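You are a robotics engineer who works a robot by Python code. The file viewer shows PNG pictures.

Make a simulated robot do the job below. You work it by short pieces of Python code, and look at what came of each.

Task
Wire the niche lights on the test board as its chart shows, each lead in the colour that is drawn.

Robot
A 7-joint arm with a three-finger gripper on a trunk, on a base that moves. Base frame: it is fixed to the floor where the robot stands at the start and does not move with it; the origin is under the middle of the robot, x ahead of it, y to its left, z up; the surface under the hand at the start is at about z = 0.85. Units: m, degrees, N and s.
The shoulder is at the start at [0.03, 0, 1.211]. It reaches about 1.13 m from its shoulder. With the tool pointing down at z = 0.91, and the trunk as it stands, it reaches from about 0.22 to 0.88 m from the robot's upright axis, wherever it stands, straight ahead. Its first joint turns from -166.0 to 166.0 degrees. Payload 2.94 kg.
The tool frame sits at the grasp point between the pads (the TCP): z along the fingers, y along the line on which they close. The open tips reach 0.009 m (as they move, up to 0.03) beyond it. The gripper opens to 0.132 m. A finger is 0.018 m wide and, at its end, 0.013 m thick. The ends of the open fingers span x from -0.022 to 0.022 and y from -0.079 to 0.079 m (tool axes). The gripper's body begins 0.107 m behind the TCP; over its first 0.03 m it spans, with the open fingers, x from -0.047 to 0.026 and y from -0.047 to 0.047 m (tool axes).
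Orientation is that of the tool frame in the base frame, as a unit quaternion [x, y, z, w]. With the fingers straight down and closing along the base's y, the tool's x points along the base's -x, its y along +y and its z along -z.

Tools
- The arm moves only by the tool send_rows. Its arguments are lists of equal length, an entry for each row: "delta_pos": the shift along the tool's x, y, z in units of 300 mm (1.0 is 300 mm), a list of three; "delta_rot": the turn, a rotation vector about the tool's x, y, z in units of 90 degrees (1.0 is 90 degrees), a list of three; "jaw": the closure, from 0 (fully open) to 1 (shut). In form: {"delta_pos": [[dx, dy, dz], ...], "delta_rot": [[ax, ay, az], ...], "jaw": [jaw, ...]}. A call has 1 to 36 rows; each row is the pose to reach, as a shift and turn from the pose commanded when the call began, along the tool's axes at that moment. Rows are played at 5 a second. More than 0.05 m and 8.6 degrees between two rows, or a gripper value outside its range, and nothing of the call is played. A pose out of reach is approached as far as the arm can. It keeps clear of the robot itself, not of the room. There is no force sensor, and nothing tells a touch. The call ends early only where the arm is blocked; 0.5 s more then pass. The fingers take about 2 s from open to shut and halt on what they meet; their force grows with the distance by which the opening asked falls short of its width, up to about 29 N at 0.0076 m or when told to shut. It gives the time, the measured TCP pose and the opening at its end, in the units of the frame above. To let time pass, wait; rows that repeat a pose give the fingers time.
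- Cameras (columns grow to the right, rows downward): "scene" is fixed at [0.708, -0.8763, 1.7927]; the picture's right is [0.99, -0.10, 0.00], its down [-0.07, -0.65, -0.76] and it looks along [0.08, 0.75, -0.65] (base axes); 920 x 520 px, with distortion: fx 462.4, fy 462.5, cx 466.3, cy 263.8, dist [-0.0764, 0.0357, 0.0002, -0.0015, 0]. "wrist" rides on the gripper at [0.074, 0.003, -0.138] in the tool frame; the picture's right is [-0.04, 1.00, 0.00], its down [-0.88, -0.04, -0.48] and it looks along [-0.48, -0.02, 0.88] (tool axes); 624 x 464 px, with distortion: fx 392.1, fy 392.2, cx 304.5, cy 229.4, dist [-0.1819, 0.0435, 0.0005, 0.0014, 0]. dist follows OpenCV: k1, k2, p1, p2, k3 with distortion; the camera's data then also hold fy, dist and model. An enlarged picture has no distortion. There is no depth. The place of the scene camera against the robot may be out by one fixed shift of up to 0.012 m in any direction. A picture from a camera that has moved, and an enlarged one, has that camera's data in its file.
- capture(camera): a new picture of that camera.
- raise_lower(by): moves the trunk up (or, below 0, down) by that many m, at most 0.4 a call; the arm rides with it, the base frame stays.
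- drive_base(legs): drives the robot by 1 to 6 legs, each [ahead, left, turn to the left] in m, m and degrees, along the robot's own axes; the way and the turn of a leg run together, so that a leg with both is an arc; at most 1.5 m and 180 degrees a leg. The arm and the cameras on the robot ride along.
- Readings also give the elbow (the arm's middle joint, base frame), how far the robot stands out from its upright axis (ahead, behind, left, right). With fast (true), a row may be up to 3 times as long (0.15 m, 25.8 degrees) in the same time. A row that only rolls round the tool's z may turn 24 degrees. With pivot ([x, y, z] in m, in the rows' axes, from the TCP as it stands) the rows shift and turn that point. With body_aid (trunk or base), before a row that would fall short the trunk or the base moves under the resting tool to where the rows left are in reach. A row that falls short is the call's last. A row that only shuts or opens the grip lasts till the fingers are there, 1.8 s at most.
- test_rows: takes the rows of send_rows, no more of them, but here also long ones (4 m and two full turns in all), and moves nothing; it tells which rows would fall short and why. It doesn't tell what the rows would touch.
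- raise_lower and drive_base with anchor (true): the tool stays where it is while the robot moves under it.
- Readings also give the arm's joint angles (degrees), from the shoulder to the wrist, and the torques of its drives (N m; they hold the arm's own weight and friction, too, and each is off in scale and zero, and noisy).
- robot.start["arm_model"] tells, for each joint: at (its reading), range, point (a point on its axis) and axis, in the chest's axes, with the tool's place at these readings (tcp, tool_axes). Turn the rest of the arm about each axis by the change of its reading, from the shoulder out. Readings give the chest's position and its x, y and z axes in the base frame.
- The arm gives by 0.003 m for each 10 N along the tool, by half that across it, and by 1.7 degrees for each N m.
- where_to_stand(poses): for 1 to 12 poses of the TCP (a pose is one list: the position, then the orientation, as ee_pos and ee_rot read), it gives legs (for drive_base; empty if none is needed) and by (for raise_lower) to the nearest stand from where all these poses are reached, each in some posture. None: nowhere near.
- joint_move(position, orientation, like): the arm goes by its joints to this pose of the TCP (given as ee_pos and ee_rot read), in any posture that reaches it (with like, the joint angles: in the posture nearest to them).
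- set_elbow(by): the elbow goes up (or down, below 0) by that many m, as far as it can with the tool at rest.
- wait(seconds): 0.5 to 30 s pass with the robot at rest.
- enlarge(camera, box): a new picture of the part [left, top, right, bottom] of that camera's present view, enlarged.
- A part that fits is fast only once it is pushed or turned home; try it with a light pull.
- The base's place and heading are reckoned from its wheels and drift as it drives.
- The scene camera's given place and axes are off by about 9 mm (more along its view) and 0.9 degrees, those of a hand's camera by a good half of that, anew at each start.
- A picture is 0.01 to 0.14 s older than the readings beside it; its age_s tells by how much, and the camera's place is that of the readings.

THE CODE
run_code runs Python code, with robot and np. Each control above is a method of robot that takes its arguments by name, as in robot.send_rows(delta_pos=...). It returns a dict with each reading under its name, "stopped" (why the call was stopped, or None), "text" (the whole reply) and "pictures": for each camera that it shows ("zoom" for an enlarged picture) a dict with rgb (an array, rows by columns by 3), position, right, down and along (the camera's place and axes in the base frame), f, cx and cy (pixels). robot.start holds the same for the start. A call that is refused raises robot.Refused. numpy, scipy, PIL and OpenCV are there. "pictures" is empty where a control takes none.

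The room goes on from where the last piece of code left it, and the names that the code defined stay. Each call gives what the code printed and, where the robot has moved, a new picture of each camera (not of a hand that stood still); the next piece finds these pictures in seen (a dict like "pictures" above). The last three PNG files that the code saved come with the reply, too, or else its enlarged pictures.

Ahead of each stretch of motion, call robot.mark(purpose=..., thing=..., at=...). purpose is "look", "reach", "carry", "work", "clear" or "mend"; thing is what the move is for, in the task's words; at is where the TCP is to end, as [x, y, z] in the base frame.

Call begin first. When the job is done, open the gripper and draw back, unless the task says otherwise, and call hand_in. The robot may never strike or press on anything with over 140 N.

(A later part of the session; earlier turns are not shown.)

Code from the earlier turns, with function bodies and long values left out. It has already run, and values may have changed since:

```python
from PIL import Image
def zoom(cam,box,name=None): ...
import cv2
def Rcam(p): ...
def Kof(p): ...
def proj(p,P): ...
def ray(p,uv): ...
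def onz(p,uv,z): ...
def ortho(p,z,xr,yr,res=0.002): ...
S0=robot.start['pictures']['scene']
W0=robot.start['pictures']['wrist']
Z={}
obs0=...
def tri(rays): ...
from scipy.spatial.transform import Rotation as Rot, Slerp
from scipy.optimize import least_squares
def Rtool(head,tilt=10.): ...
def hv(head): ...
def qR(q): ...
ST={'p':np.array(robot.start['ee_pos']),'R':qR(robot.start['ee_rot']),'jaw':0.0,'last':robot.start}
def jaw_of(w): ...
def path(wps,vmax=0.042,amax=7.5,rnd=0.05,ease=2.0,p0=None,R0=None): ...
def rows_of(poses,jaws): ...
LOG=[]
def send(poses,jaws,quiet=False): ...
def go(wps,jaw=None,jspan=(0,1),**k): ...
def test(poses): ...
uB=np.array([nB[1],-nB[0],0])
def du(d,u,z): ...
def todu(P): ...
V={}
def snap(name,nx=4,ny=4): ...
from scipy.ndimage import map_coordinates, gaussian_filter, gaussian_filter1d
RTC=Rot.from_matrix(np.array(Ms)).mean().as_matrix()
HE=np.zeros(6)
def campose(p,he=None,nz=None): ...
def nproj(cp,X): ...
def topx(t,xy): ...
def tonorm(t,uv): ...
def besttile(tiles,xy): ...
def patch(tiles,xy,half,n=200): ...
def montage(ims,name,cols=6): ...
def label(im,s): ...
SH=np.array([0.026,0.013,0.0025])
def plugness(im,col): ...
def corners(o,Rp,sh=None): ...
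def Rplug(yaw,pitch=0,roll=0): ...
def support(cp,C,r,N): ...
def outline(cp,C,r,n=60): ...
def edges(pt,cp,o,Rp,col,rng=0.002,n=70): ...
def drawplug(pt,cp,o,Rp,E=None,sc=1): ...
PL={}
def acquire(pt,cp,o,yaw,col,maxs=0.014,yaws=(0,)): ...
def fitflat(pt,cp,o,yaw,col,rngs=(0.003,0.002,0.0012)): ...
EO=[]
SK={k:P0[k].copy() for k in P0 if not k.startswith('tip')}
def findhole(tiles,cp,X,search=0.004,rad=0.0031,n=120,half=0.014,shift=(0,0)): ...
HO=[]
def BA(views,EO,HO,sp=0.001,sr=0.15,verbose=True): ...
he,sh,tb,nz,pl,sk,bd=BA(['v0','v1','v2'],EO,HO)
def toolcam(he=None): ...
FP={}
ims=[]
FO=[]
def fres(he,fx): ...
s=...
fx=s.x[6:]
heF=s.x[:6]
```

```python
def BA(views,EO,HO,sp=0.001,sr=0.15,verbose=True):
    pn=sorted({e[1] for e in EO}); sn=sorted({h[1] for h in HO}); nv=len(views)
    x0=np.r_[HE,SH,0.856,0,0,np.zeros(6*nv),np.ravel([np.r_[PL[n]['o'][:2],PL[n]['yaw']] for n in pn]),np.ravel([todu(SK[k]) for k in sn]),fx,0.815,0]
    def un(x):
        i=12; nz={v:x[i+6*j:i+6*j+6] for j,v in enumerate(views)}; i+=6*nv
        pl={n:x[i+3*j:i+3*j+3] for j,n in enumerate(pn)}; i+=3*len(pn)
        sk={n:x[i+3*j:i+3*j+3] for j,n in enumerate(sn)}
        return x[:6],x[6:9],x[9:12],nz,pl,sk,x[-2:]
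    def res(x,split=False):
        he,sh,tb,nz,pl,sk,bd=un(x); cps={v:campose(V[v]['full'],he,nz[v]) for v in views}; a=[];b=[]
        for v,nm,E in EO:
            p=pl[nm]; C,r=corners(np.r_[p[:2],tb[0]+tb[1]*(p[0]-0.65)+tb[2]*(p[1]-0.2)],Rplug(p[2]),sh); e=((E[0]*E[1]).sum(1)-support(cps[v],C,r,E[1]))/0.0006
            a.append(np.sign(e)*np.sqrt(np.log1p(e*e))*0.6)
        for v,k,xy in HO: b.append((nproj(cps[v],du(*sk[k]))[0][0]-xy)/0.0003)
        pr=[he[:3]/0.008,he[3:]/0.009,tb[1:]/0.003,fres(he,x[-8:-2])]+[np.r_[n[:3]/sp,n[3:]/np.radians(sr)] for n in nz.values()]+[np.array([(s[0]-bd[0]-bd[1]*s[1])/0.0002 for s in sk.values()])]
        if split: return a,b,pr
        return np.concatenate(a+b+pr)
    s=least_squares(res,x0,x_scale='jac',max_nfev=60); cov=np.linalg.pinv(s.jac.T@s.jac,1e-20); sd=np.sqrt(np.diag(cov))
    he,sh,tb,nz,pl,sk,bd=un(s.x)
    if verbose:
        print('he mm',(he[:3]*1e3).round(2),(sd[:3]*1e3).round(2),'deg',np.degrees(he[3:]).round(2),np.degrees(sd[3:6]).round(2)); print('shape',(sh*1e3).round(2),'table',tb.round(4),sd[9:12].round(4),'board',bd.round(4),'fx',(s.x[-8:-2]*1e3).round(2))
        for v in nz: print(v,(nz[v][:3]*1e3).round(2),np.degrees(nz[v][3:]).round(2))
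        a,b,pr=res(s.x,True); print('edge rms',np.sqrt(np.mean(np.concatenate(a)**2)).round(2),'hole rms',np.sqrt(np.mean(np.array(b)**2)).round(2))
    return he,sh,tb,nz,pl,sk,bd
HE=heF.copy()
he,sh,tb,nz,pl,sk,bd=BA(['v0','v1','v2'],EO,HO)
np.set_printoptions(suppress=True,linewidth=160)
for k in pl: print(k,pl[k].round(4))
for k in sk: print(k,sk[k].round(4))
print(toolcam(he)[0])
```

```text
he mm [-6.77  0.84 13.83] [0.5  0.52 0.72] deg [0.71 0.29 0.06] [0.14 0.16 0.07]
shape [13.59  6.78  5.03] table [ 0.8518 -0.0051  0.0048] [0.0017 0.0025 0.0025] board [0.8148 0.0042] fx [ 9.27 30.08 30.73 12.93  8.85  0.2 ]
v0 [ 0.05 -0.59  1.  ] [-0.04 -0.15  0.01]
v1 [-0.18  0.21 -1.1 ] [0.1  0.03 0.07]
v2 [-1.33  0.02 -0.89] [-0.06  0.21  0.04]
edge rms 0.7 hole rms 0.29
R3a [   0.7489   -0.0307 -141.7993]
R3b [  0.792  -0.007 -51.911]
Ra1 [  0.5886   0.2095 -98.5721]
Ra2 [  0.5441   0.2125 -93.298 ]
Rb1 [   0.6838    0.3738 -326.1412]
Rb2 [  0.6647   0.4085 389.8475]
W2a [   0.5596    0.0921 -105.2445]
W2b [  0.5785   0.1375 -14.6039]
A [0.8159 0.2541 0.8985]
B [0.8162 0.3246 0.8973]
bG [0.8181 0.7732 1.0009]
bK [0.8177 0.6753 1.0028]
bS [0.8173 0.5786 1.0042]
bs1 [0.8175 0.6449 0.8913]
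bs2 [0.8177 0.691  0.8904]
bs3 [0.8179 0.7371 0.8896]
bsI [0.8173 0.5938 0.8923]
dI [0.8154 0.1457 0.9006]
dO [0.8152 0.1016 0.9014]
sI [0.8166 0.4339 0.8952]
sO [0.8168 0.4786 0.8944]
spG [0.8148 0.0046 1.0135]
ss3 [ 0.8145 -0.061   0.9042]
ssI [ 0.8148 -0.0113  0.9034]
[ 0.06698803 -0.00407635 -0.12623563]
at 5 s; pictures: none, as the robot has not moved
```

```python
def refit(v,nm,E,z):
    cp=campose(V[v]['full']); 
    def res(x):
        C,r=corners(np.r_[x[:2],z],Rplug(x[2])); return ((E[0]*E[1]).sum(1)-support(cp,C,r,E[1]))*1e3
    return least_squares(res,np.r_[PL[nm]['o'][:2],PL[nm]['yaw']],x_scale=[1e-3,1e-3,1]).x
SH=np.array([0.0259,0.0127,0.003])
for nm in sorted({e[1] for e in EO}):
    xs=np.array([refit(v,nm,E,0.8555) for v,n,E in EO if n==nm]); print(nm,xs.round(4).tolist())
    PL[nm]['o']=np.r_[xs.mean(0)[:2],0.8555]; PL[nm]['yaw']=np.median(xs[:,2])
for v,k,xy in HO:
    if v=='v0':
        cp=campose(V[v]['full']); d=cp[1]@np.r_[xy,1]; zz=1.015 if k in('spG','bS','bK','bG') else 0.905
        SK[k]=cp[0]+d*(zz-cp[0][2])/d[2]
SK['ss3']=SK['ssI']-0.05*uB
he,sh,tb,nz,pl,sk,bd=BA(['v0','v1','v2'],EO,HO)
for k in pl: print(k,pl[k].round(4))
for k in sk: print(k,sk[k].round(4))
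print(toolcam(he)[0])
```

```text
R3a [[0.7599, -0.0344, -51.9382], [0.7585, -0.0362, -52.1826]]
R3b [[0.7934, -0.01, -53.9116], [0.7921, -0.0117, -53.9453], [0.7906, -0.0069, -54.0754]]
Ra1 [[0.5915, 0.2066, -100.5976], [0.5899, 0.2053, -100.2284], [0.5899, 0.2089, -99.2819]]
Ra2 [[0.5477, 0.2102, -93.4905], [0.5459, 0.2088, -93.51], [0.5457, 0.2123, -93.7721]]
Rb1 [[0.6865, 0.3685, 32.7087], [0.6845, 0.3673, 33.3904]]
Rb2 [[0.6676, 0.4031, 28.6052], [0.6658, 0.4018, 28.9842]]
W2a [[0.57, 0.0944, -15.932], [0.5684, 0.093, -15.9011], [0.5683, 0.0979, -10.6672]]
W2b [[0.5807, 0.1347, -16.3776], [0.5792, 0.1335, -15.8269], [0.579, 0.1373, -15.9222]]
he mm [-5.71 -0.62 13.53] [0.41 0.49 0.72] deg [ 0.12 -0.04  0.08] [0.13 0.13 0.07]
shape [25.8  12.54  3.08] table [0.8553 0.0001 0.0007] [0.0017 0.0023 0.0024] board [ 0.8162 -0.0059] fx [ 8.98 29.35 29.93 12.93  8.87  0.14]
v0 [-0.53  0.06  0.2 ] [-0.    0.02  0.03]
v1 [ 0.37  0.9  -0.09] [0.12 0.02 0.03]
v2 [ 0.16 -0.96 -0.1 ] [-0.09  0.03  0.02]
edge rms 0.29 hole rms 0.16
R3a [  0.7582  -0.0329 -52.5405]
R3b [  0.7918  -0.0084 -53.6355]
Ra1 [  0.5902   0.2077 -99.4975]
Ra2 [  0.5459   0.2111 -94.0395]
Rb1 [ 0.6847  0.3699 33.0374]
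Rb2 [ 0.6658  0.4046 29.4804]
W2a [  0.5686   0.0958 -14.1774]
W2b [  0.5794   0.1362 -14.7692]
A [0.8147 0.256  0.9035]
B [0.8143 0.3257 0.9037]
bG [0.8117 0.7656 1.0129]
bK [0.8123 0.6702 1.0133]
bS [0.8128 0.5755 1.0132]
bs1 [0.8125 0.6404 0.9033]
bs2 [0.8122 0.6854 0.9033]
bs3 [0.8119 0.7304 0.9032]
bsI [0.8128 0.5904 0.9034]
dI [0.8154 0.1483 0.9037]
dO [0.8156 0.1043 0.9037]
sI [0.8137 0.4335 0.9036]
sO [0.8134 0.4775 0.9035]
spG [0.8162 0.0066 1.0134]
ss3 [ 0.8166 -0.0581  0.9039]
ssI [ 0.8163 -0.0083  0.9039]
[ 0.06836405 -0.0029528  -0.12580166]
at 5 s; pictures: none, as the robot has not moved
```

```python
HE=he.copy(); SH=np.array([0.0258,0.0126,0.003]); ZP=0.8553
for k in sk: SK[k]=du(*sk[k])
for k in pl: PL[k]['o']=np.r_[pl[k][:2],ZP]; PL[k]['yaw']=pl[k][2]
HI=24.86
tc=toolcam()
for v,(pc,Rc) in [('v0',(np.array(robot.start['ee_pos']),qR(robot.start['ee_rot']))),('v1',LOG[0][:2]),('v2',LOG[1][:2])]:
    for nzz in (None,nz[v]):
        o,R=campose(V[v]['full'],nz=nzz); Rt=R@tc[1].T; pt_=o-Rt@tc[0]
        print(v,((pt_-pc)*1e3).round(1),Rot.from_matrix(Rt@Rc.T).as_rotvec(degrees=True).round(2))
TILT=9.; ZT=0.0298; WO=0.030
def grasp_pose(o,yaw,clear=0.0012,margin=0.002,tilt=None):
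    tilt=TILT if tilt is None else tilt; t=np.radians(tilt)
    fwd=0.022*np.cos(t)+ZT*np.sin(t)+margin; dn=ZT*np.cos(t)+0.022*np.sin(t)
    p=np.array(o)-hv(yaw)*fwd; p[2]=o[2]-0.0063+clear+dn
    return p,Rtool(yaw,tilt)
pg,Rg=grasp_pose(PL['Ra1']['o'],PL['Ra1']['yaw']); print(pg)
r=go([(pg+[0,0,0.022],Rg)])
def look(box=[215,110,425,266],name=None):
    p=robot.enlarge(camera='wrist',box=box)['pictures']['zoom']; p['valid']=np.ones(p['rgb'].shape[:2],bool)
    if name: Image.fromarray(p['rgb']).save(name)
    return p
snap('v3')
p=look(name='a.png')
```

```text
v0 [ 1.   0.6 -1.3] [ 0.01  0.   -0.08]
v0 [ 0.5  0.7 -1.2] [ 0.01  0.02 -0.04]
v1 [-0.7 -1.6  1.9] [-0.15 -0.07 -0.08]
v1 [-0.3 -0.4  1.7] [-0.03 -0.05 -0.06]
v2 [0.1 0.6 1.1] [-0.11  0.06  0.18]
v2 [ 0.3 -0.5  1.2] [-0.2   0.08  0.2 ]
[0.59487521 0.23568057 0.88307467]
t 6.8 n 4 pos [0.596, 0.2355, 0.9045] err mm [ 1.1 -0.2 -0.6] deg [ 0.04 -0.09  0.15] w 0.0296 q [-25.7, 33.4, 27.0, 80.9, -10.5, 43.9, 133.0] stop None
snap v3 16.8 s None [0.6136 0.3279 1.0305]
at 7 s; pictures: scene, wrist, a.png
```

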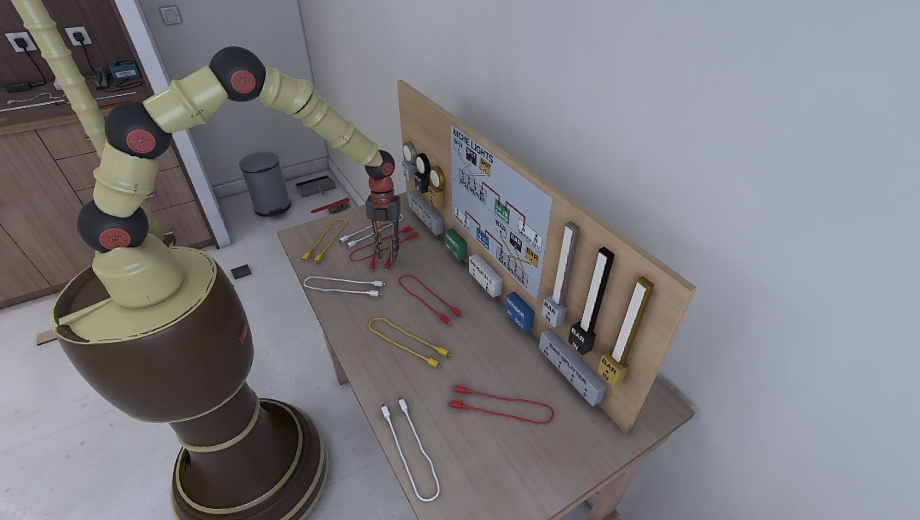

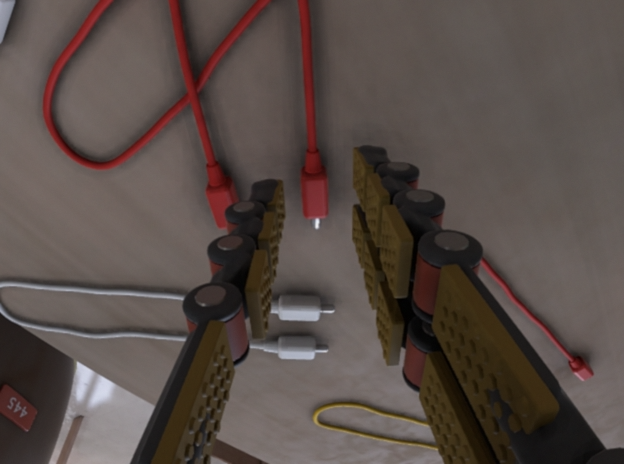

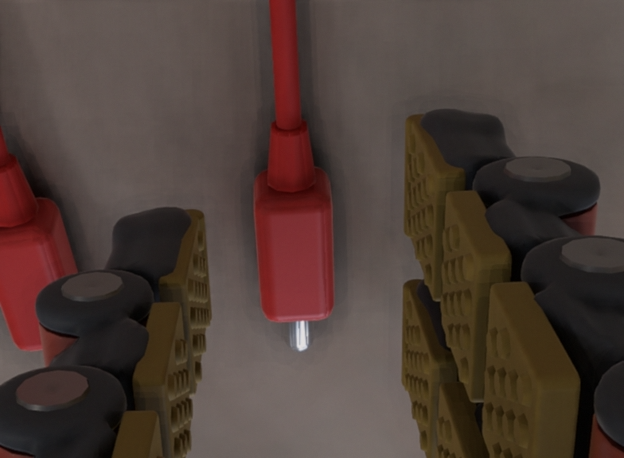

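```python
def addplugs(v,names,n=240):
    cp=campose(V[v]['full']); ims=[]
    for nm in names:
        pl=PL[nm]; xy,z=nproj(cp,pl['o']-hv(pl['yaw'])*0.012); pt=patch(V[v]['tiles'],xy[0],0.028/z[0],n)
        o,yaw=acquire(pt,cp,pl['o'],pl['yaw'],pl['col'],maxs=0.004); o,yaw,E,e=fitflat(pt,cp,o,yaw,pl['col'],(0.0015,0.001))
        EO.append((v,nm,E)); print(v,nm,o.round(4),round(yaw,1),len(E[0]),round(e,2)); ims.append(label(drawplug(pt,cp,o,Rplug(yaw),E),v+nm))
    return ims
montage(addplugs('v3',['Ra1','W2a','W2b','R3b']),'a.png')
he,sh,tb,nz,pl,sk,bd=BA(['v0','v1','v2','v3'],EO,HO)
tc=toolcam(he)
o,R=campose(V['v3']['full'],he,nz['v3']); Rt=R@tc[1].T; pt_=o-Rt@tc[0]
print('tcp',pt_,ST['p'],Rot.from_matrix(Rt@ST['R'].T).as_rotvec(degrees=True).round(2),pl['Ra1'])
pg2,Rg2=grasp_pose(np.r_[pl['Ra1'][:2],tb[0]],pl['Ra1'][2]); print(pg2-pt_)
```

```text
v3 Ra1 [0.5898 0.2083 0.8553] -98.3 55 0.02
v3 W2a [0.5679 0.0962 0.8553] -14.2 56 0.17
v3 W2b [0.5788 0.1369 0.8553] -14.8 56 0.05
v3 R3b [ 0.7905 -0.0074  0.8553] -54.0 52 0.08
he mm [-5.71 -0.34 13.52] [0.37 0.47 0.72] deg [ 0.22 -0.04  0.08] [0.12 0.12 0.07]
shape [25.85 12.59  3.09] table [ 0.8548 -0.0007  0.0004] [0.0013 0.0021 0.0023] board [ 0.8162 -0.0059] fx [ 8.98 29.43 30.01 12.93  8.86  0.16]
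v0 [-0.4  -0.08  0.26] [ 0.03 -0.01  0.04]
v1 [ 0.35  1.17 -0.12] [0.08 0.03 0.03]
v2 [-0.08 -0.72 -0.26] [-0.1   0.05 -0.  ]
v3 [ 0.13 -0.37  0.11] [ 0.06 -0.04  0.02]
edge rms 0.32 hole rms 0.16
tcp [0.59561938 0.23493513 0.9056054 ] [0.59487521 0.23568057 0.90507467] [ 0.17 -0.06  0.21] [  0.5898183    0.20789165 -99.466953  ]
[-0.00113139  0.00096074 -0.02302118]
at 7 s; pictures: a.png
```

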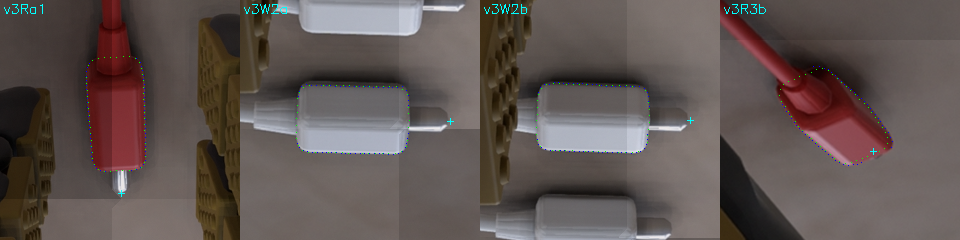

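```python
HE=he.copy(); ZP=0.8548
for k in sk: SK[k]=du(*sk[k])
pg=ST['p']+np.array([-0.0011,0.0008,-0.0227]); Rg=Rtool(-99.2,TILT)
JG=jaw_of(0.005)
ps=path([(pg,Rg)]); n=len(ps)
r=send(ps+[(pg,Rg)],[ST['jaw']]*n+[JG])
p=look([255,135,385,255],'a.png')
Z['sG']=zoom('scene',[360,235,420,280],'b.png')
```

```text
t 8.7 n 3 pos [0.5946, 0.2365, 0.8827] err mm [0.8 0.  0.3] deg [-0.03  0.   -0.07] w 0.013 q [-25.8, 35.3, 27.8, 80.1, -10.9, 42.2, 133.6] stop None
at 9 s; pictures: scene, wrist, a.png, b.png
```

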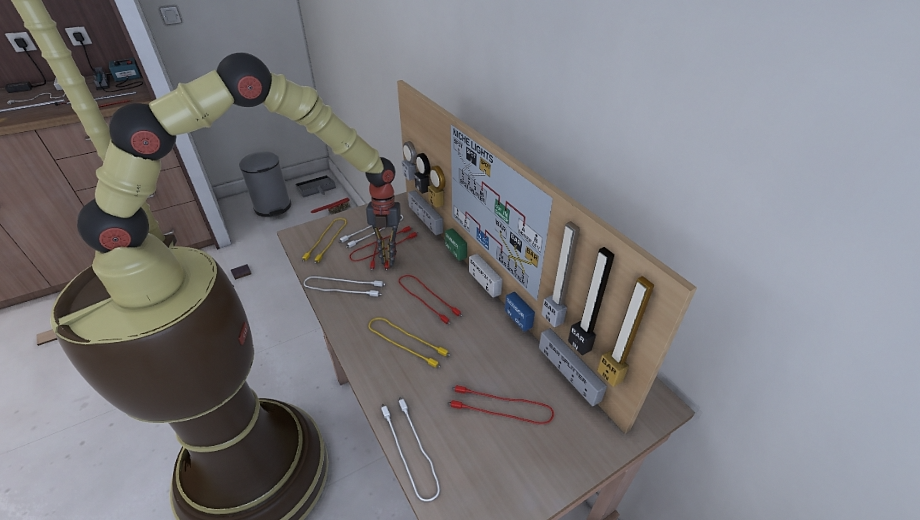

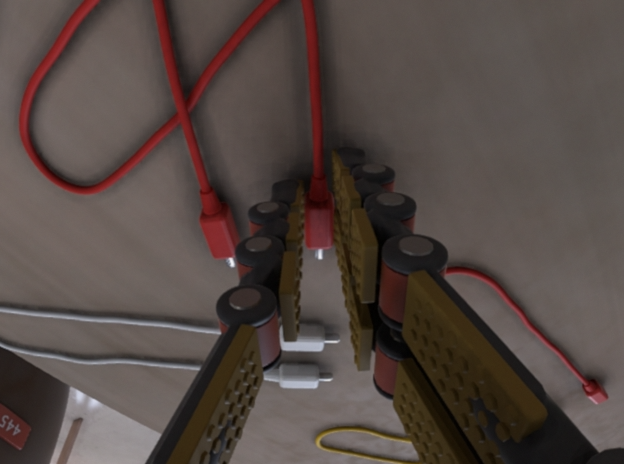

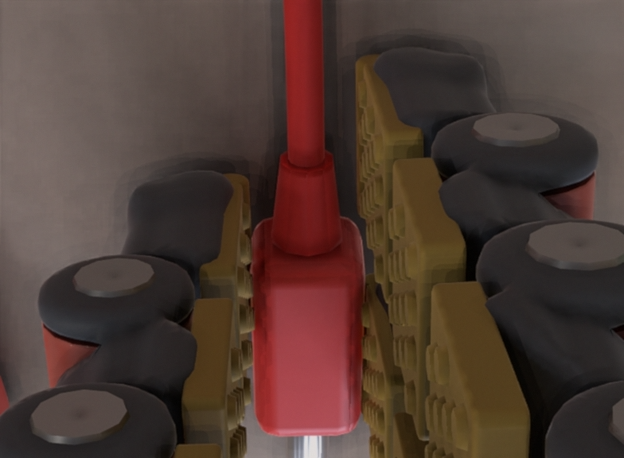

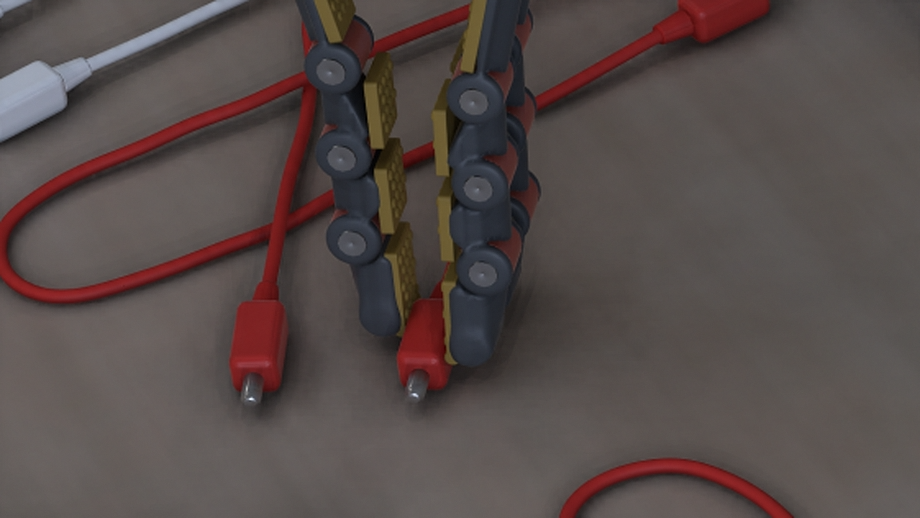

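```python
PIN=0.0093
def RT0(tilt=None): return Rtool(0,TILT if tilt is None else tilt).T   # level frame (fwd,left,up) -> tool
def inhand(p,col,x0=None,prior=None,show=True,tilt=None):
    """plug pose in the hand; x=(fwd,left,up in m, yaw,pitch,roll deg) in the level frame that rides with the tool"""
    B=RT0(tilt); tc=toolcam(); cp=(B.T@tc[0],B.T@tc[1])
    x0=np.array([0.0284,0,-0.0278,0,0,0]) if x0 is None else np.array(x0,float); x=x0.copy()
    sg=np.array([0.003,0.001,0.001,3,3,3]) if prior is None else prior
    xy,z=nproj(cp,x[:3]-[0.01,0,0]); pt=patch([p],xy[0],0.022/z[0],300)
    for rng in (0.002,0.001,0.0007):
        E=edges(pt,cp,x[:3],Rplug(*x[3:]),col,rng,n=110)
        def res(x):
            C,r=corners(x[:3],Rplug(*x[3:])); e=((E[0]*E[1]).sum(1)-support(cp,C,r,E[1]))*z[0]/0.0001
            return np.r_[np.sign(e)*np.sqrt(np.log1p(e*e))*0.7,(x-x0)/sg]
        s=least_squares(res,x,x_scale=[1e-3]*3+[1]*3); x=s.x
    sd=np.sqrt(np.diag(np.linalg.inv(s.jac.T@s.jac)))
    if show: print('inhand mm',(x[:3]*1e3).round(2),'ypr',x[3:].round(1),'sd',(sd[:3]*1e3).round(2),sd[3:].round(1),'n',len(E[0]),'rms',np.sqrt(np.mean(s.fun**2)).round(2))
    return x,drawplug(pt,cp,x[:3],Rplug(*x[3:]),E)
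HB_=[250,160,390,275]
p=look(HB_); xh,im=inhand(p,'r'); Image.fromarray(cv2.resize(im,None,fx=2,fy=2,interpolation=cv2.INTER_NEAREST)).save('a.png')
```

```text
inhand mm [ 28.23  -0.39 -27.07] ypr [-1.4  1.7  1. ] sd [0.44 0.06 0.39] [0.2 1.8 0.6] n 86 rms 0.5
at 9 s; pictures: a.png
```

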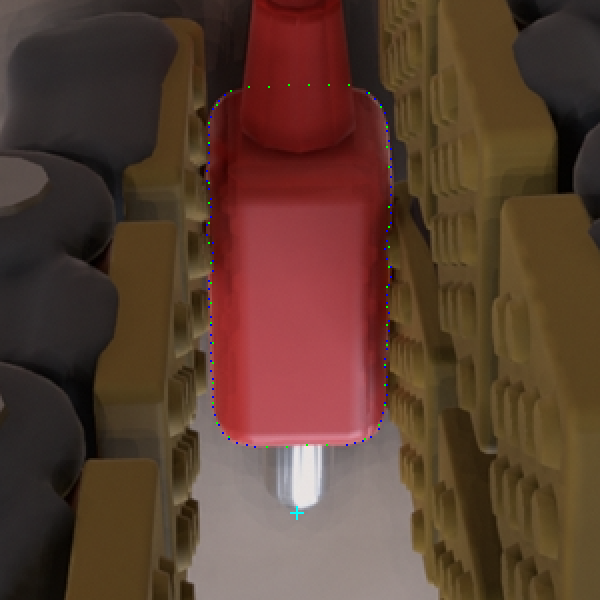

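```python
nI=hv(HI); lI=np.array([-nI[1],nI[0],0]); UP=np.array([0,0,1.])
def ins_pose(H,xh,gap,tilt=None,usepitch=False):
    """TCP pose with the pin tip 'gap' before hole H"""
    Lv=Rplug(HI)@Rplug(xh[3],xh[4] if usepitch else 0,0).T      # level frame in base
    R=Lv@RT0(tilt).T
    tip=xh[:3]+Rplug(*xh[3:])[:,0]*PIN
    return H-nI*gap-Lv@tip, R
pi_,Ri=ins_pose(SK['dI'],xh,0.015)
robot.mark(purpose='carry',thing='red lead, plug for DIMMER IN',at=ins_pose(SK['dI'],xh,-PIN)[0].tolist())
r=go([(ST['p']+[0,-0.01,0.06],Rtool(-90,TILT)),(pi_-nI*0.05+[0,0,0.012],Rtool(5,TILT)),(pi_,Ri)])
snap('v4')
p=look([235,170,405,330],'a.png')
Z['sG']=zoom('scene',[415,220,485,275],'b.png')
```

```text
t 13.0 n 19 pos [0.7531, 0.1899, 0.9329] err mm [-0.1 -1.1  3.1] deg [ 0.13 -0.39 -0.33] w 0.013 q [-14.0, 41.3, 20.1, 70.9, 3.1, 38.1, -14.3] stop None
snap v4 17.1 s None [0.6662 0.1517 1.0561]
at 13 s; pictures: scene, wrist, a.png, b.png
```

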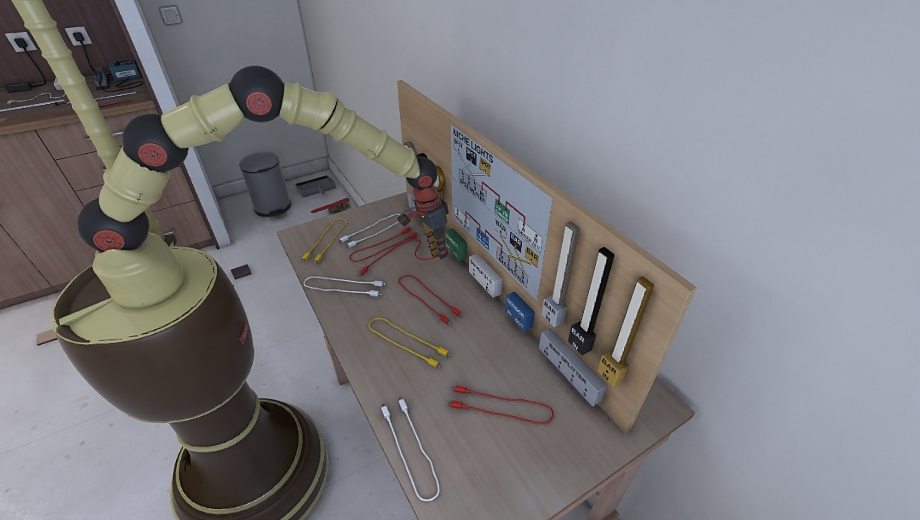

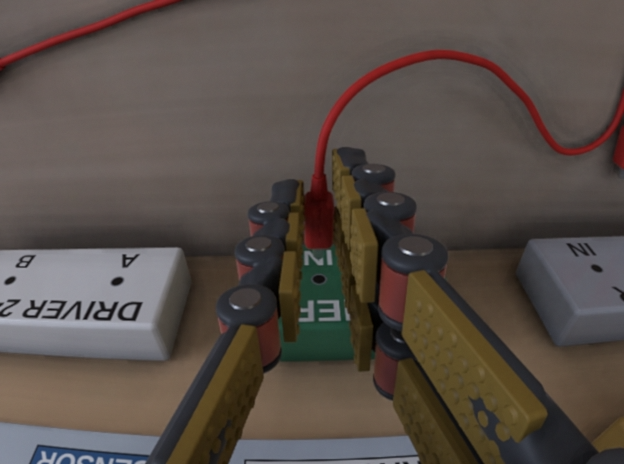

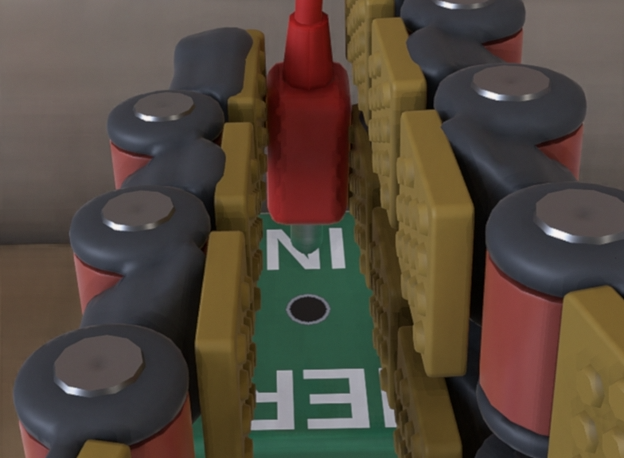

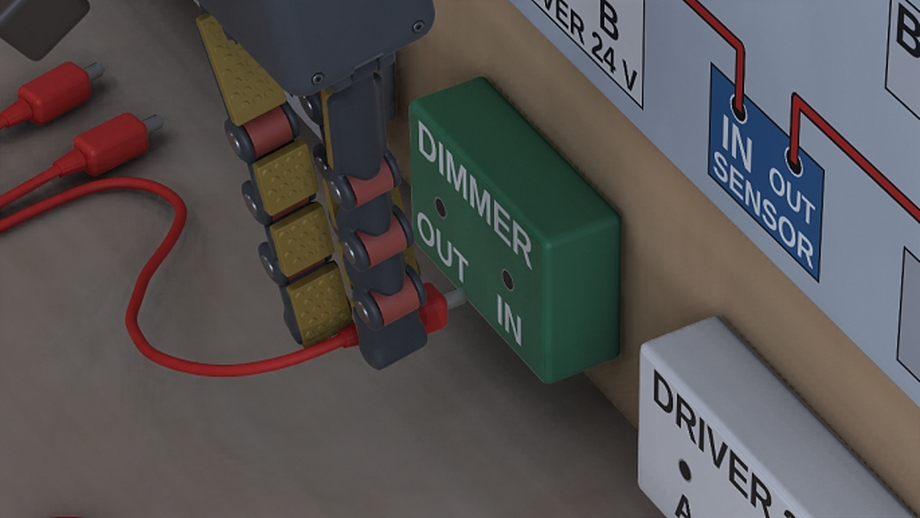

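```python
def addholes(v,ks,search=0.004):
    cp=campose(V[v]['full']); ims=[]
    for k in ks:
        xy,rad,e,im=findhole(V[v]['tiles'],cp,SK[k],search=search,n=140,half=0.011); HO.append((v,k,xy)); ims.append(label(im,v+k+' %.1f'%(rad*2e3)))
    return ims
ims=addholes('v4',['dI','A','B','ssI'])
for k in pl: PL[k]['o']=np.r_[pl[k][:2],ZP]; PL[k]['yaw']=pl[k][2]
he,sh,tb,nz,pl,sk,bd=BA(['v0','v1','v2','v3','v4'],EO,HO)
HE=he.copy()
for k in sk: SK[k]=du(*sk[k])
for k in ['dO','dI','A','B','ssI']: print(k,sk[k].round(4))
tc=toolcam(); o,R=campose(V['v4']['full'],he,nz['v4']); Rt=R@tc[1].T; pt_=o-Rt@tc[0]
print('tcp-cmd',((pt_-ST['p'])*1e3).round(1),Rot.from_matrix(Rt@ST['R'].T).as_rotvec(degrees=True).round(2))
xh2,im=inhand(p,'r',xh); montage(ims+[im],'a.png')
Lv=Rt@RT0(); tip=pt_+Lv@(xh2[:3]+Rplug(*xh2[3:])[:,0]*PIN); d=SK['dI']-tip; print('hole-tip fwd,left,up mm',(np.array([d@nI,d@lI,d[2]])*1e3).round(2))
# scene camera registration
so=[(k,a,(u,v)) for k,o_ in obs0.items() if k in sk for a,u,v in o_ if a[0]=='s']
s=least_squares(lambda x:np.r_[np.concatenate([(nproj(campose(S0,x),SK[k])[0][0]-tonorm(Z[a],q))/0.0003 for k,a,q in so]),x[:3]/0.02,x[3:]/0.02],np.zeros(6),x_scale='jac'); HS=s.x; print(HS.round(4),np.sqrt(np.mean(s.fun**2)))
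cs=campose(S0,HS); g=Z['sG']; im=g['rgb'].copy()
off=np.array([507.5,280])-topx(g,nproj(cs,SK['dI'])[0][0]); print(off)
fo=pt_+Lv@xh2[:3]; C,r_=corners(fo,Lv@Rplug(*xh2[3:])); Q,N=outline(cs,C,r_,60)
im=cv2.resize(im[220:380,340:560],None,fx=4,fy=4,interpolation=cv2.INTER_CUBIC)
for q in list(topx(g,Q))+[topx(g,nproj(cs,tip)[0][0]),topx(g,nproj(cs,SK['dI'])[0][0])]: cv2.circle(im,tuple(np.round((q+off-[340,220]+.5)*4-.5).astype(int)),2,(0,255,0),-1)
Image.fromarray(im).save('b.png')
```

```text
he mm [-5.73 -0.42 13.37] [0.33 0.46 0.7 ] deg [ 0.18 -0.04  0.08] [0.11 0.11 0.07]
shape [25.87 12.62  3.13] table [ 0.8549 -0.0001  0.0002] [0.0011 0.0019 0.0022] board [ 0.817  -0.0069] fx [ 8.9  29.35 29.94 12.94  8.87  0.18]
v0 [-0.43 -0.13  0.35] [ 0.03 -0.01  0.03]
v1 [ 0.5   1.25 -0.12] [0.09 0.02 0.01]
v2 [ 0.3  -0.6  -0.24] [-0.09  0.03 -0.02]
v3 [ 0.45 -0.36 -0.1 ] [ 0.05 -0.07  0.02]
v4 [-0.8  -0.16  0.11] [-0.04  0.02  0.1 ]
edge rms 0.32 hole rms 0.17
dO [0.8163 0.1042 0.903 ]
dI [0.816  0.1481 0.903 ]
A [0.8152 0.256  0.903 ]
B [0.8147 0.3258 0.903 ]
ssI [ 0.8171 -0.0087  0.9031]
tcp-cmd [-0.6 -0.4  2.3] [ 0.08 -0.36 -0.26]
inhand mm [ 27.92  -0.67 -27.11] ypr [-2.2 -0.8  0.4] sd [0.5  0.07 0.46] [0.3 1.7 0.8] n 83 rms 0.54
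hole-tip fwd,left,up mm [16.49  0.52 -2.1 ]
[-0.0038  0.0042  0.0055  0.0021  0.0126  0.0005] 0.544903493873657
[-0.96257085  0.03399325]
at 13 s; pictures: a.png, b.png
```

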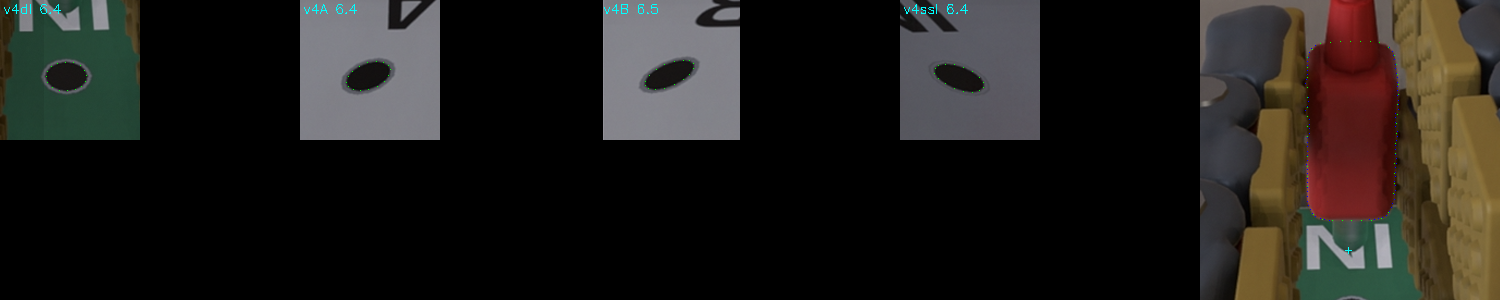

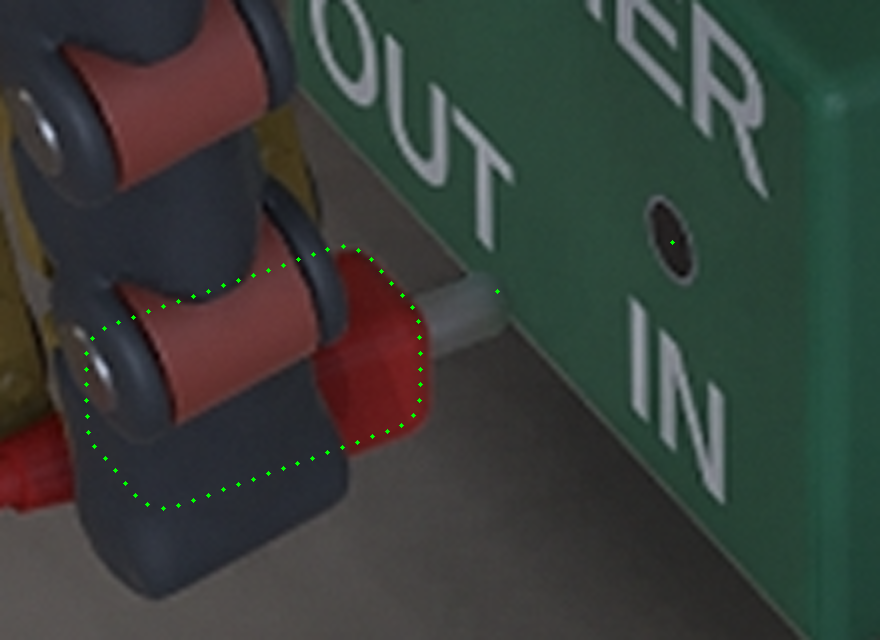

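```python
FILLED=set()
def wbox(full,X,half):
    uv=proj(full,X)[0]; return [int(round(uv[0]-half*1.345)),int(round(uv[1]-half)),int(round(uv[0]+half*1.345)),int(round(uv[1]+half))]
def wpx(cp,X):
    xy,z=nproj(cp,X); k1,k2,p1,p2,k3=W0['dist']; r2=(xy**2).sum(1,keepdims=True)
    return xy*(1+k1*r2+k2*r2*r2)*W0['f']+[W0['cx'],W0['cy']],z,r2[:,0]
def wzoom(cp,X,half=36):
    uv=wpx(cp,X)[0][0]; hw=half*1.345; u=np.clip(uv[0],hw,624-hw); v=np.clip(uv[1],half,464-half)
    return look([int(u-hw),int(v-half),int(u+hw),int(v+half)])
def pnp(p,extra=None,skip=()):
    cp=campose(p); ob=[];ims=[]
    for k,X in SK.items():
        if k in FILLED or k in skip: continue
        uv,z,r2=wpx(cp,X); uv=uv[0]
        if z[0]<0.05 or r2[0]>1.1 or not(8<uv[0]<616 and 8<uv[1]<456) or z[0]>0.42: continue
        t=p if besttile([p],nproj(cp,X)[0][0])[1]>0.04 else wzoom(cp,X)
        try: xy,rad,e,im=findhole([t],cp,X,search=0.003,n=110,half=0.009)
        except Exception as ex: continue
        ok=0.0028<rad<0.0035 and e<0.035
        if ok: ob.append((k,xy)); ims.append(label(im,k))
    def res(x):
        c=campose(p,nz=x); e=np.concatenate([(nproj(c,SK[k])[0][0]-xy)/0.0004 for k,xy in ob]+[[]])
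        return np.r_[np.sign(e)*np.sqrt(4*np.log1p(e*e/4)),x[:3]/0.001,x[3:]/np.radians(0.12)]
    def res0(x):
        c=campose(p,nz=x); return np.r_[np.concatenate([(nproj(c,SK[k])[0][0]-xy)/0.001 for k,xy in ob]+[[]]),x[:3]/0.001,x[3:]/np.radians(0.12)]
    s=least_squares(res0,np.zeros(6),x_scale=1e-3,loss='soft_l1'); s=least_squares(res,s.x,x_scale=1e-3)
    print('pnp',[k for k,_ in ob],(s.x[:3]*1e3).round(1),np.degrees(s.x[3:]).round(2),'res',np.abs(s.fun[:-6]).max(initial=0).round(1))
    return campose(p,nz=s.x),dict(ob),ims
GP=np.array([0.003,0.001,0.0003,3,1.0,2])
def measure(k,col,x0,fit=True,scene=True):
    p=look([240,165,400,305]); cp,ob,ims=pnp(p); tc=toolcam(); Rt=cp[1]@tc[1].T; pt_=cp[0]-Rt@tc[0]
    x,im=inhand(p,col,x0,prior=GP)
    if not fit: x=np.array(x0)
    Lv=Rt@RT0(); ax=Lv@Rplug(*x[3:])[:,0]; fo=pt_+Lv@x[:3]; tip=fo+ax*PIN; H=SK[k]
    if k in ob:
        dr=cp[1]@np.r_[ob[k],1]; dr/=np.linalg.norm(dr); H=cp[0]+dr*((H-cp[0])@dr)
    d=H-tip; e=np.array([d@nI,d@lI,d[2]]); ye=np.degrees(np.arctan2(ax@lI,ax@nI)); pe=np.degrees(np.arcsin(ax[2]))
    print('hole-tip fwd,left,up',(e*1e3).round(2),'yaw err %.1f pitch %.1f'%(ye,pe),'tcp-cmd',((pt_-ST['p'])*1e3).round(1))
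    xy,z=nproj(cp,fo); pw=patch([p],xy[0],0.028/z[0],360); out=[drawplug(pw,cp,fo,Lv@Rplug(*x[3:]))]
    if scene:
        cs=campose(S0,HS); uv=proj(S0,fo)[0]; xy,z=nproj(cs,fo); c=wpxs(xy[0]); g=robot.enlarge(camera='scene',box=[int(c[0]-32),int(c[1]-18),int(c[0]+32),int(c[1]+18)])['pictures']['zoom']
        ps=patch([g],xy[0],0.03/z[0],360); im=np.ascontiguousarray(np.clip(ps['rgb']*1.3,0,255).astype(np.uint8)); C,r_=corners(fo,Lv@Rplug(*x[3:])); Q,N=outline(cs,C,r_,50)
        for q in list(topx(ps,Q))+list(topx(ps,nproj(cs,[tip,SK[k]])[0])): cv2.circle(im,tuple(np.round(q).astype(int)),1,(0,255,0),-1)
        out.append(im)
    montage(out,'a.png')
    return dict(e=e,yaw=ye,pitch=pe,x=x,tipv=tip-pt_,tcp=pt_,ob=ob,p=p)
def wpxs(xy):
    k1,k2=S0['dist'][:2]; r2=xy@xy; return xy*(1+k1*r2+k2*r2*r2)*S0['f']+[S0['cx'],S0['cy']]
def corrected(m,gap,yaw=True):
    Rz=Rot.from_euler('z',-m['yaw'] if yaw else 0,degrees=True).as_matrix(); e=m['e']
    return ST['p']+nI*(e[0]-gap)+lI*e[1]+UP*e[2]+m['tipv']-Rz@m['tipv'], Rz@ST['R']
x0=np.array([0.0284,-0.0005,-0.0277,-2,0,0])
m=measure('dI','r',x0,scene=False)
r=go([corrected(m,0.003)])
m=measure('dI','r',x0)
```

```text
pnp ['ssI', 'dI', 'A', 'B'] [-0.9 -0.2  0.1] [-0.04  0.01  0.09] res 0.6
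inhand mm [ 28.4   -0.66 -27.57] ypr [-2.4 -0.1 -0.2] sd [0.25 0.04 0.25] [0.2 0.9 0.4] n 84 rms 0.56
hole-tip fwd,left,up [16.    0.54 -1.78] yaw err -1.2 pitch 0.3 tcp-cmd [-0.6 -0.4  2.3]
t 13.7 n 1 pos [0.7652, 0.1962, 0.9305] err mm [ 0.1 -0.   2.5] deg [ 0.18 -0.52 -0.09] w 0.013 q [-14.1, 43.4, 19.2, 68.4, 3.3, 39.5, -15.8] stop None
pnp ['ssI', 'dI', 'A'] [-0.6  0.1  0.4] [0.07 0.04 0.05] res 0.7
inhand mm [ 28.41  -0.66 -27.61] ypr [-2.3  0.  -0.2] sd [0.25 0.04 0.25] [0.2 0.9 0.5] n 79 rms 0.56
hole-tip fwd,left,up [2.74 0.41 0.12] yaw err 0.4 pitch 0.4 tcp-cmd [-0.2 -0.8  2.2]
at 14 s; pictures: scene, wrist, a.png
```

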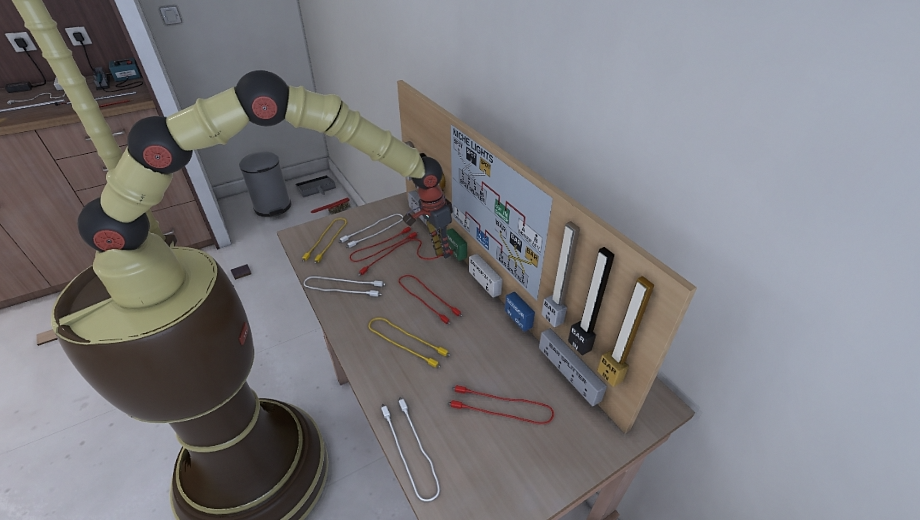

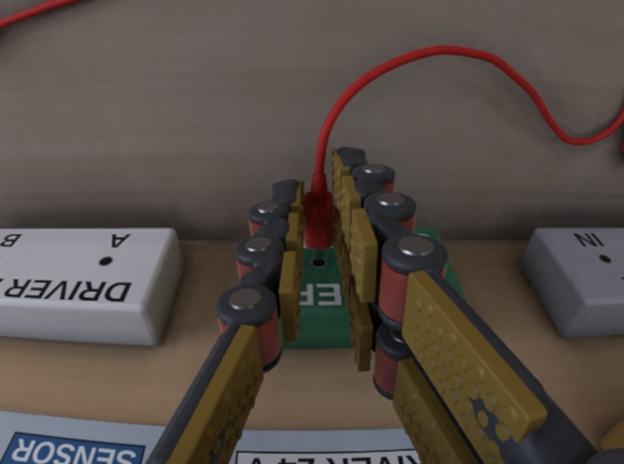

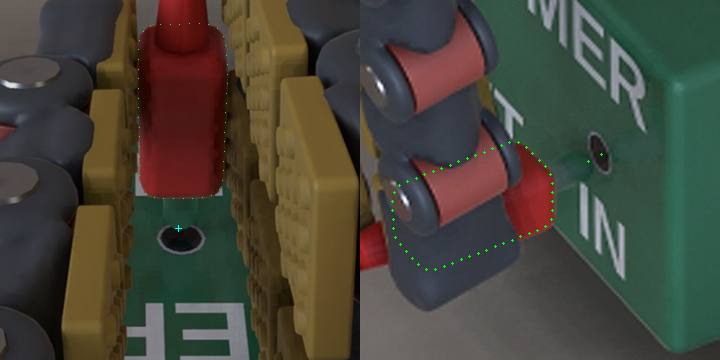

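```python
robot.mark(purpose='work',thing='red lead, plug into DIMMER IN',at=corrected(m,-PIN)[0].tolist())
pe,Re=corrected(m,-PIN-0.0015,yaw=False); pa,_=corrected(m,0.0,yaw=False)
ps=[(pa,Re),(pa+(pe-pa)*0.4,Re),(pa+(pe-pa)*0.8,Re),(pe,Re)]
r=send(ps,[ST['jaw']]*4); print(r['joint torques'],LOG[-2][2]['joint torques'])
m2=measure('dI','r',m['x'])
```

```text
t 15.0 n 4 pos [0.7751, 0.1984, 0.9306] err mm [-2.1 -3.9  2.5] deg [-0.04 -0.1  -0.11] w 0.013 q [-14.3, 45.8, 17.9, 65.5, 3.0, 41.8, -15.3] stop None
[-1.67, -39.02, -24.84, -14.53, 0.65, -2.45, -0.02] [0.05, -38.61, -23.26, -11.67, 0.2, -0.44, -0.02]
pnp ['ssI', 'A'] [-1.9 -0.1  0.6] [ 0.08  0.08 -0.  ] res 0.1
inhand mm [ 28.68  -0.7  -27.46] ypr [-2.3  0.5  0.4] sd [0.24 0.08 0.24] [0.2 1.  0.7] n 83 rms 0.6
hole-tip fwd,left,up [-8.26  0.15 -0.05] yaw err 0.3 pitch 0.5 tcp-cmd [-2.5 -2.   2.3]
at 15 s; pictures: scene, wrist, a.png
```

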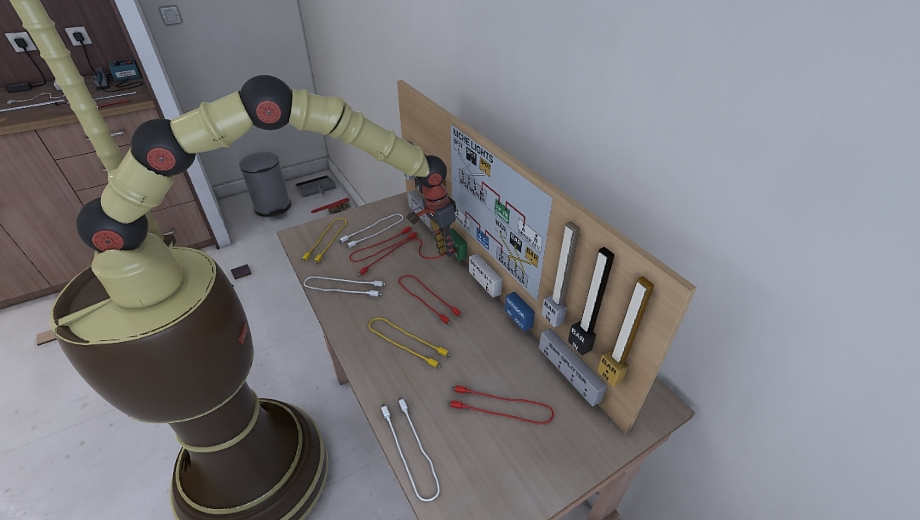

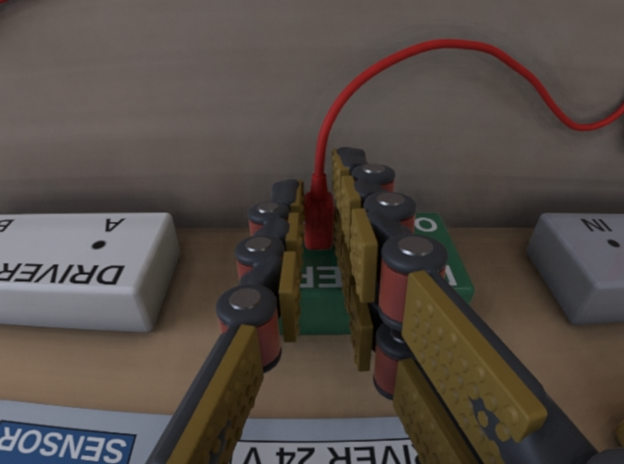

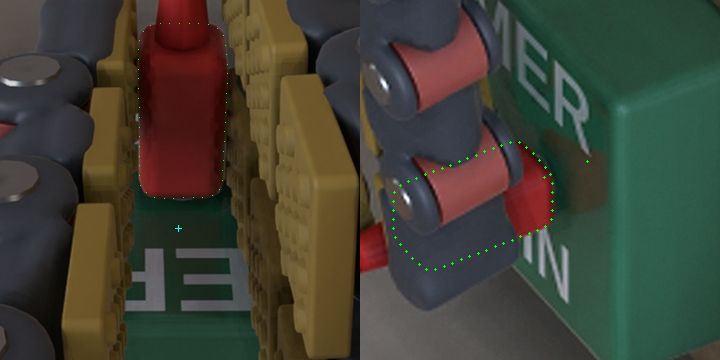

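```python
r=send([(ST['p']+nI*0.002,ST['R'])],[ST['jaw']]); print(r['joint torques'])
m2=measure('dI','r',m['x'])
```

```text
t 15.4 n 1 pos [0.777, 0.2, 0.9293] err mm [-2.  -3.1  1.2] deg [-0.1   0.11  0.03] w 0.013 q [-14.4, 46.1, 17.7, 65.2, 2.9, 42.2, -15.2] stop None
[-2.12, -38.48, -26.16, -15.92, 0.66, -3.49, 0.02]
pnp ['ssI', 'A'] [-0.9 -1.2  0.9] [-0.01  0.02 -0.04] res 0.1
inhand mm [ 28.71  -0.69 -27.49] ypr [-2.3  0.7  0.4] sd [0.23 0.09 0.24] [0.2 1.  0.7] n 85 rms 0.59
hole-tip fwd,left,up [-9.15  0.18  0.01] yaw err 0.3 pitch 0.4 tcp-cmd [-3.4 -2.5  2.4]
at 15 s; pictures: scene, wrist, a.png
```

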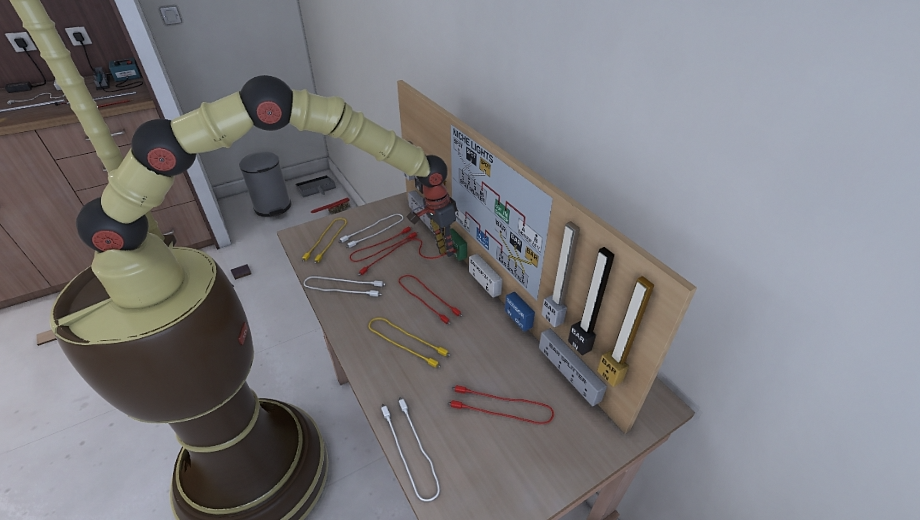

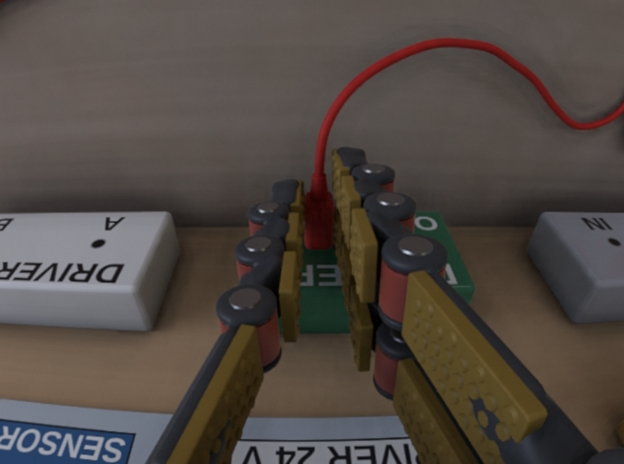

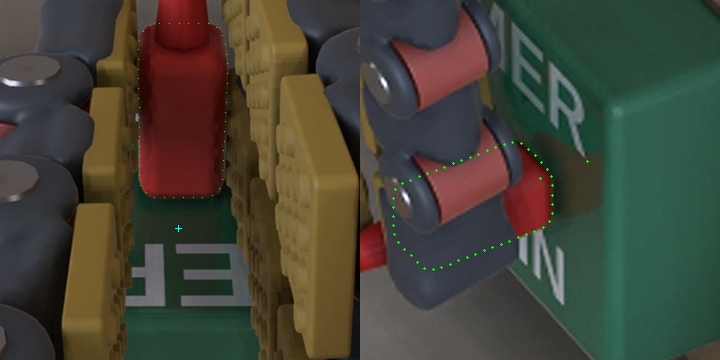

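```python
r=send([(ST['p']+nI*0.002,ST['R'])],[ST['jaw']]); print(r['joint torques'])
m2=measure('dI','r',m['x'])
```

```text
t 15.8 n 1 pos [0.7771, 0.2, 0.9293] err mm [-3.7 -3.9  1.2] deg [-0.16  0.34  0.01] w 0.013 q [-14.4, 46.5, 17.6, 64.8, 2.9, 42.6, -15.1] stop None
[-2.33, -39.72, -27.01, -17.15, 0.7, -4.65, 0.0]
pnp ['ssI', 'A'] [-0.6 -1.6  0.6] [-0.04  0.01 -0.06] res 0.1
inhand mm [ 28.72  -0.7  -27.5 ] ypr [-2.3  0.5  0.4] sd [0.22 0.09 0.24] [0.2 0.8 0.6] n 83 rms 0.57
hole-tip fwd,left,up [-9.2   0.21  0.18] yaw err 0.4 pitch -0.1 tcp-cmd [-5.  -3.3  2.5]
at 16 s; pictures: scene, wrist, a.png
```

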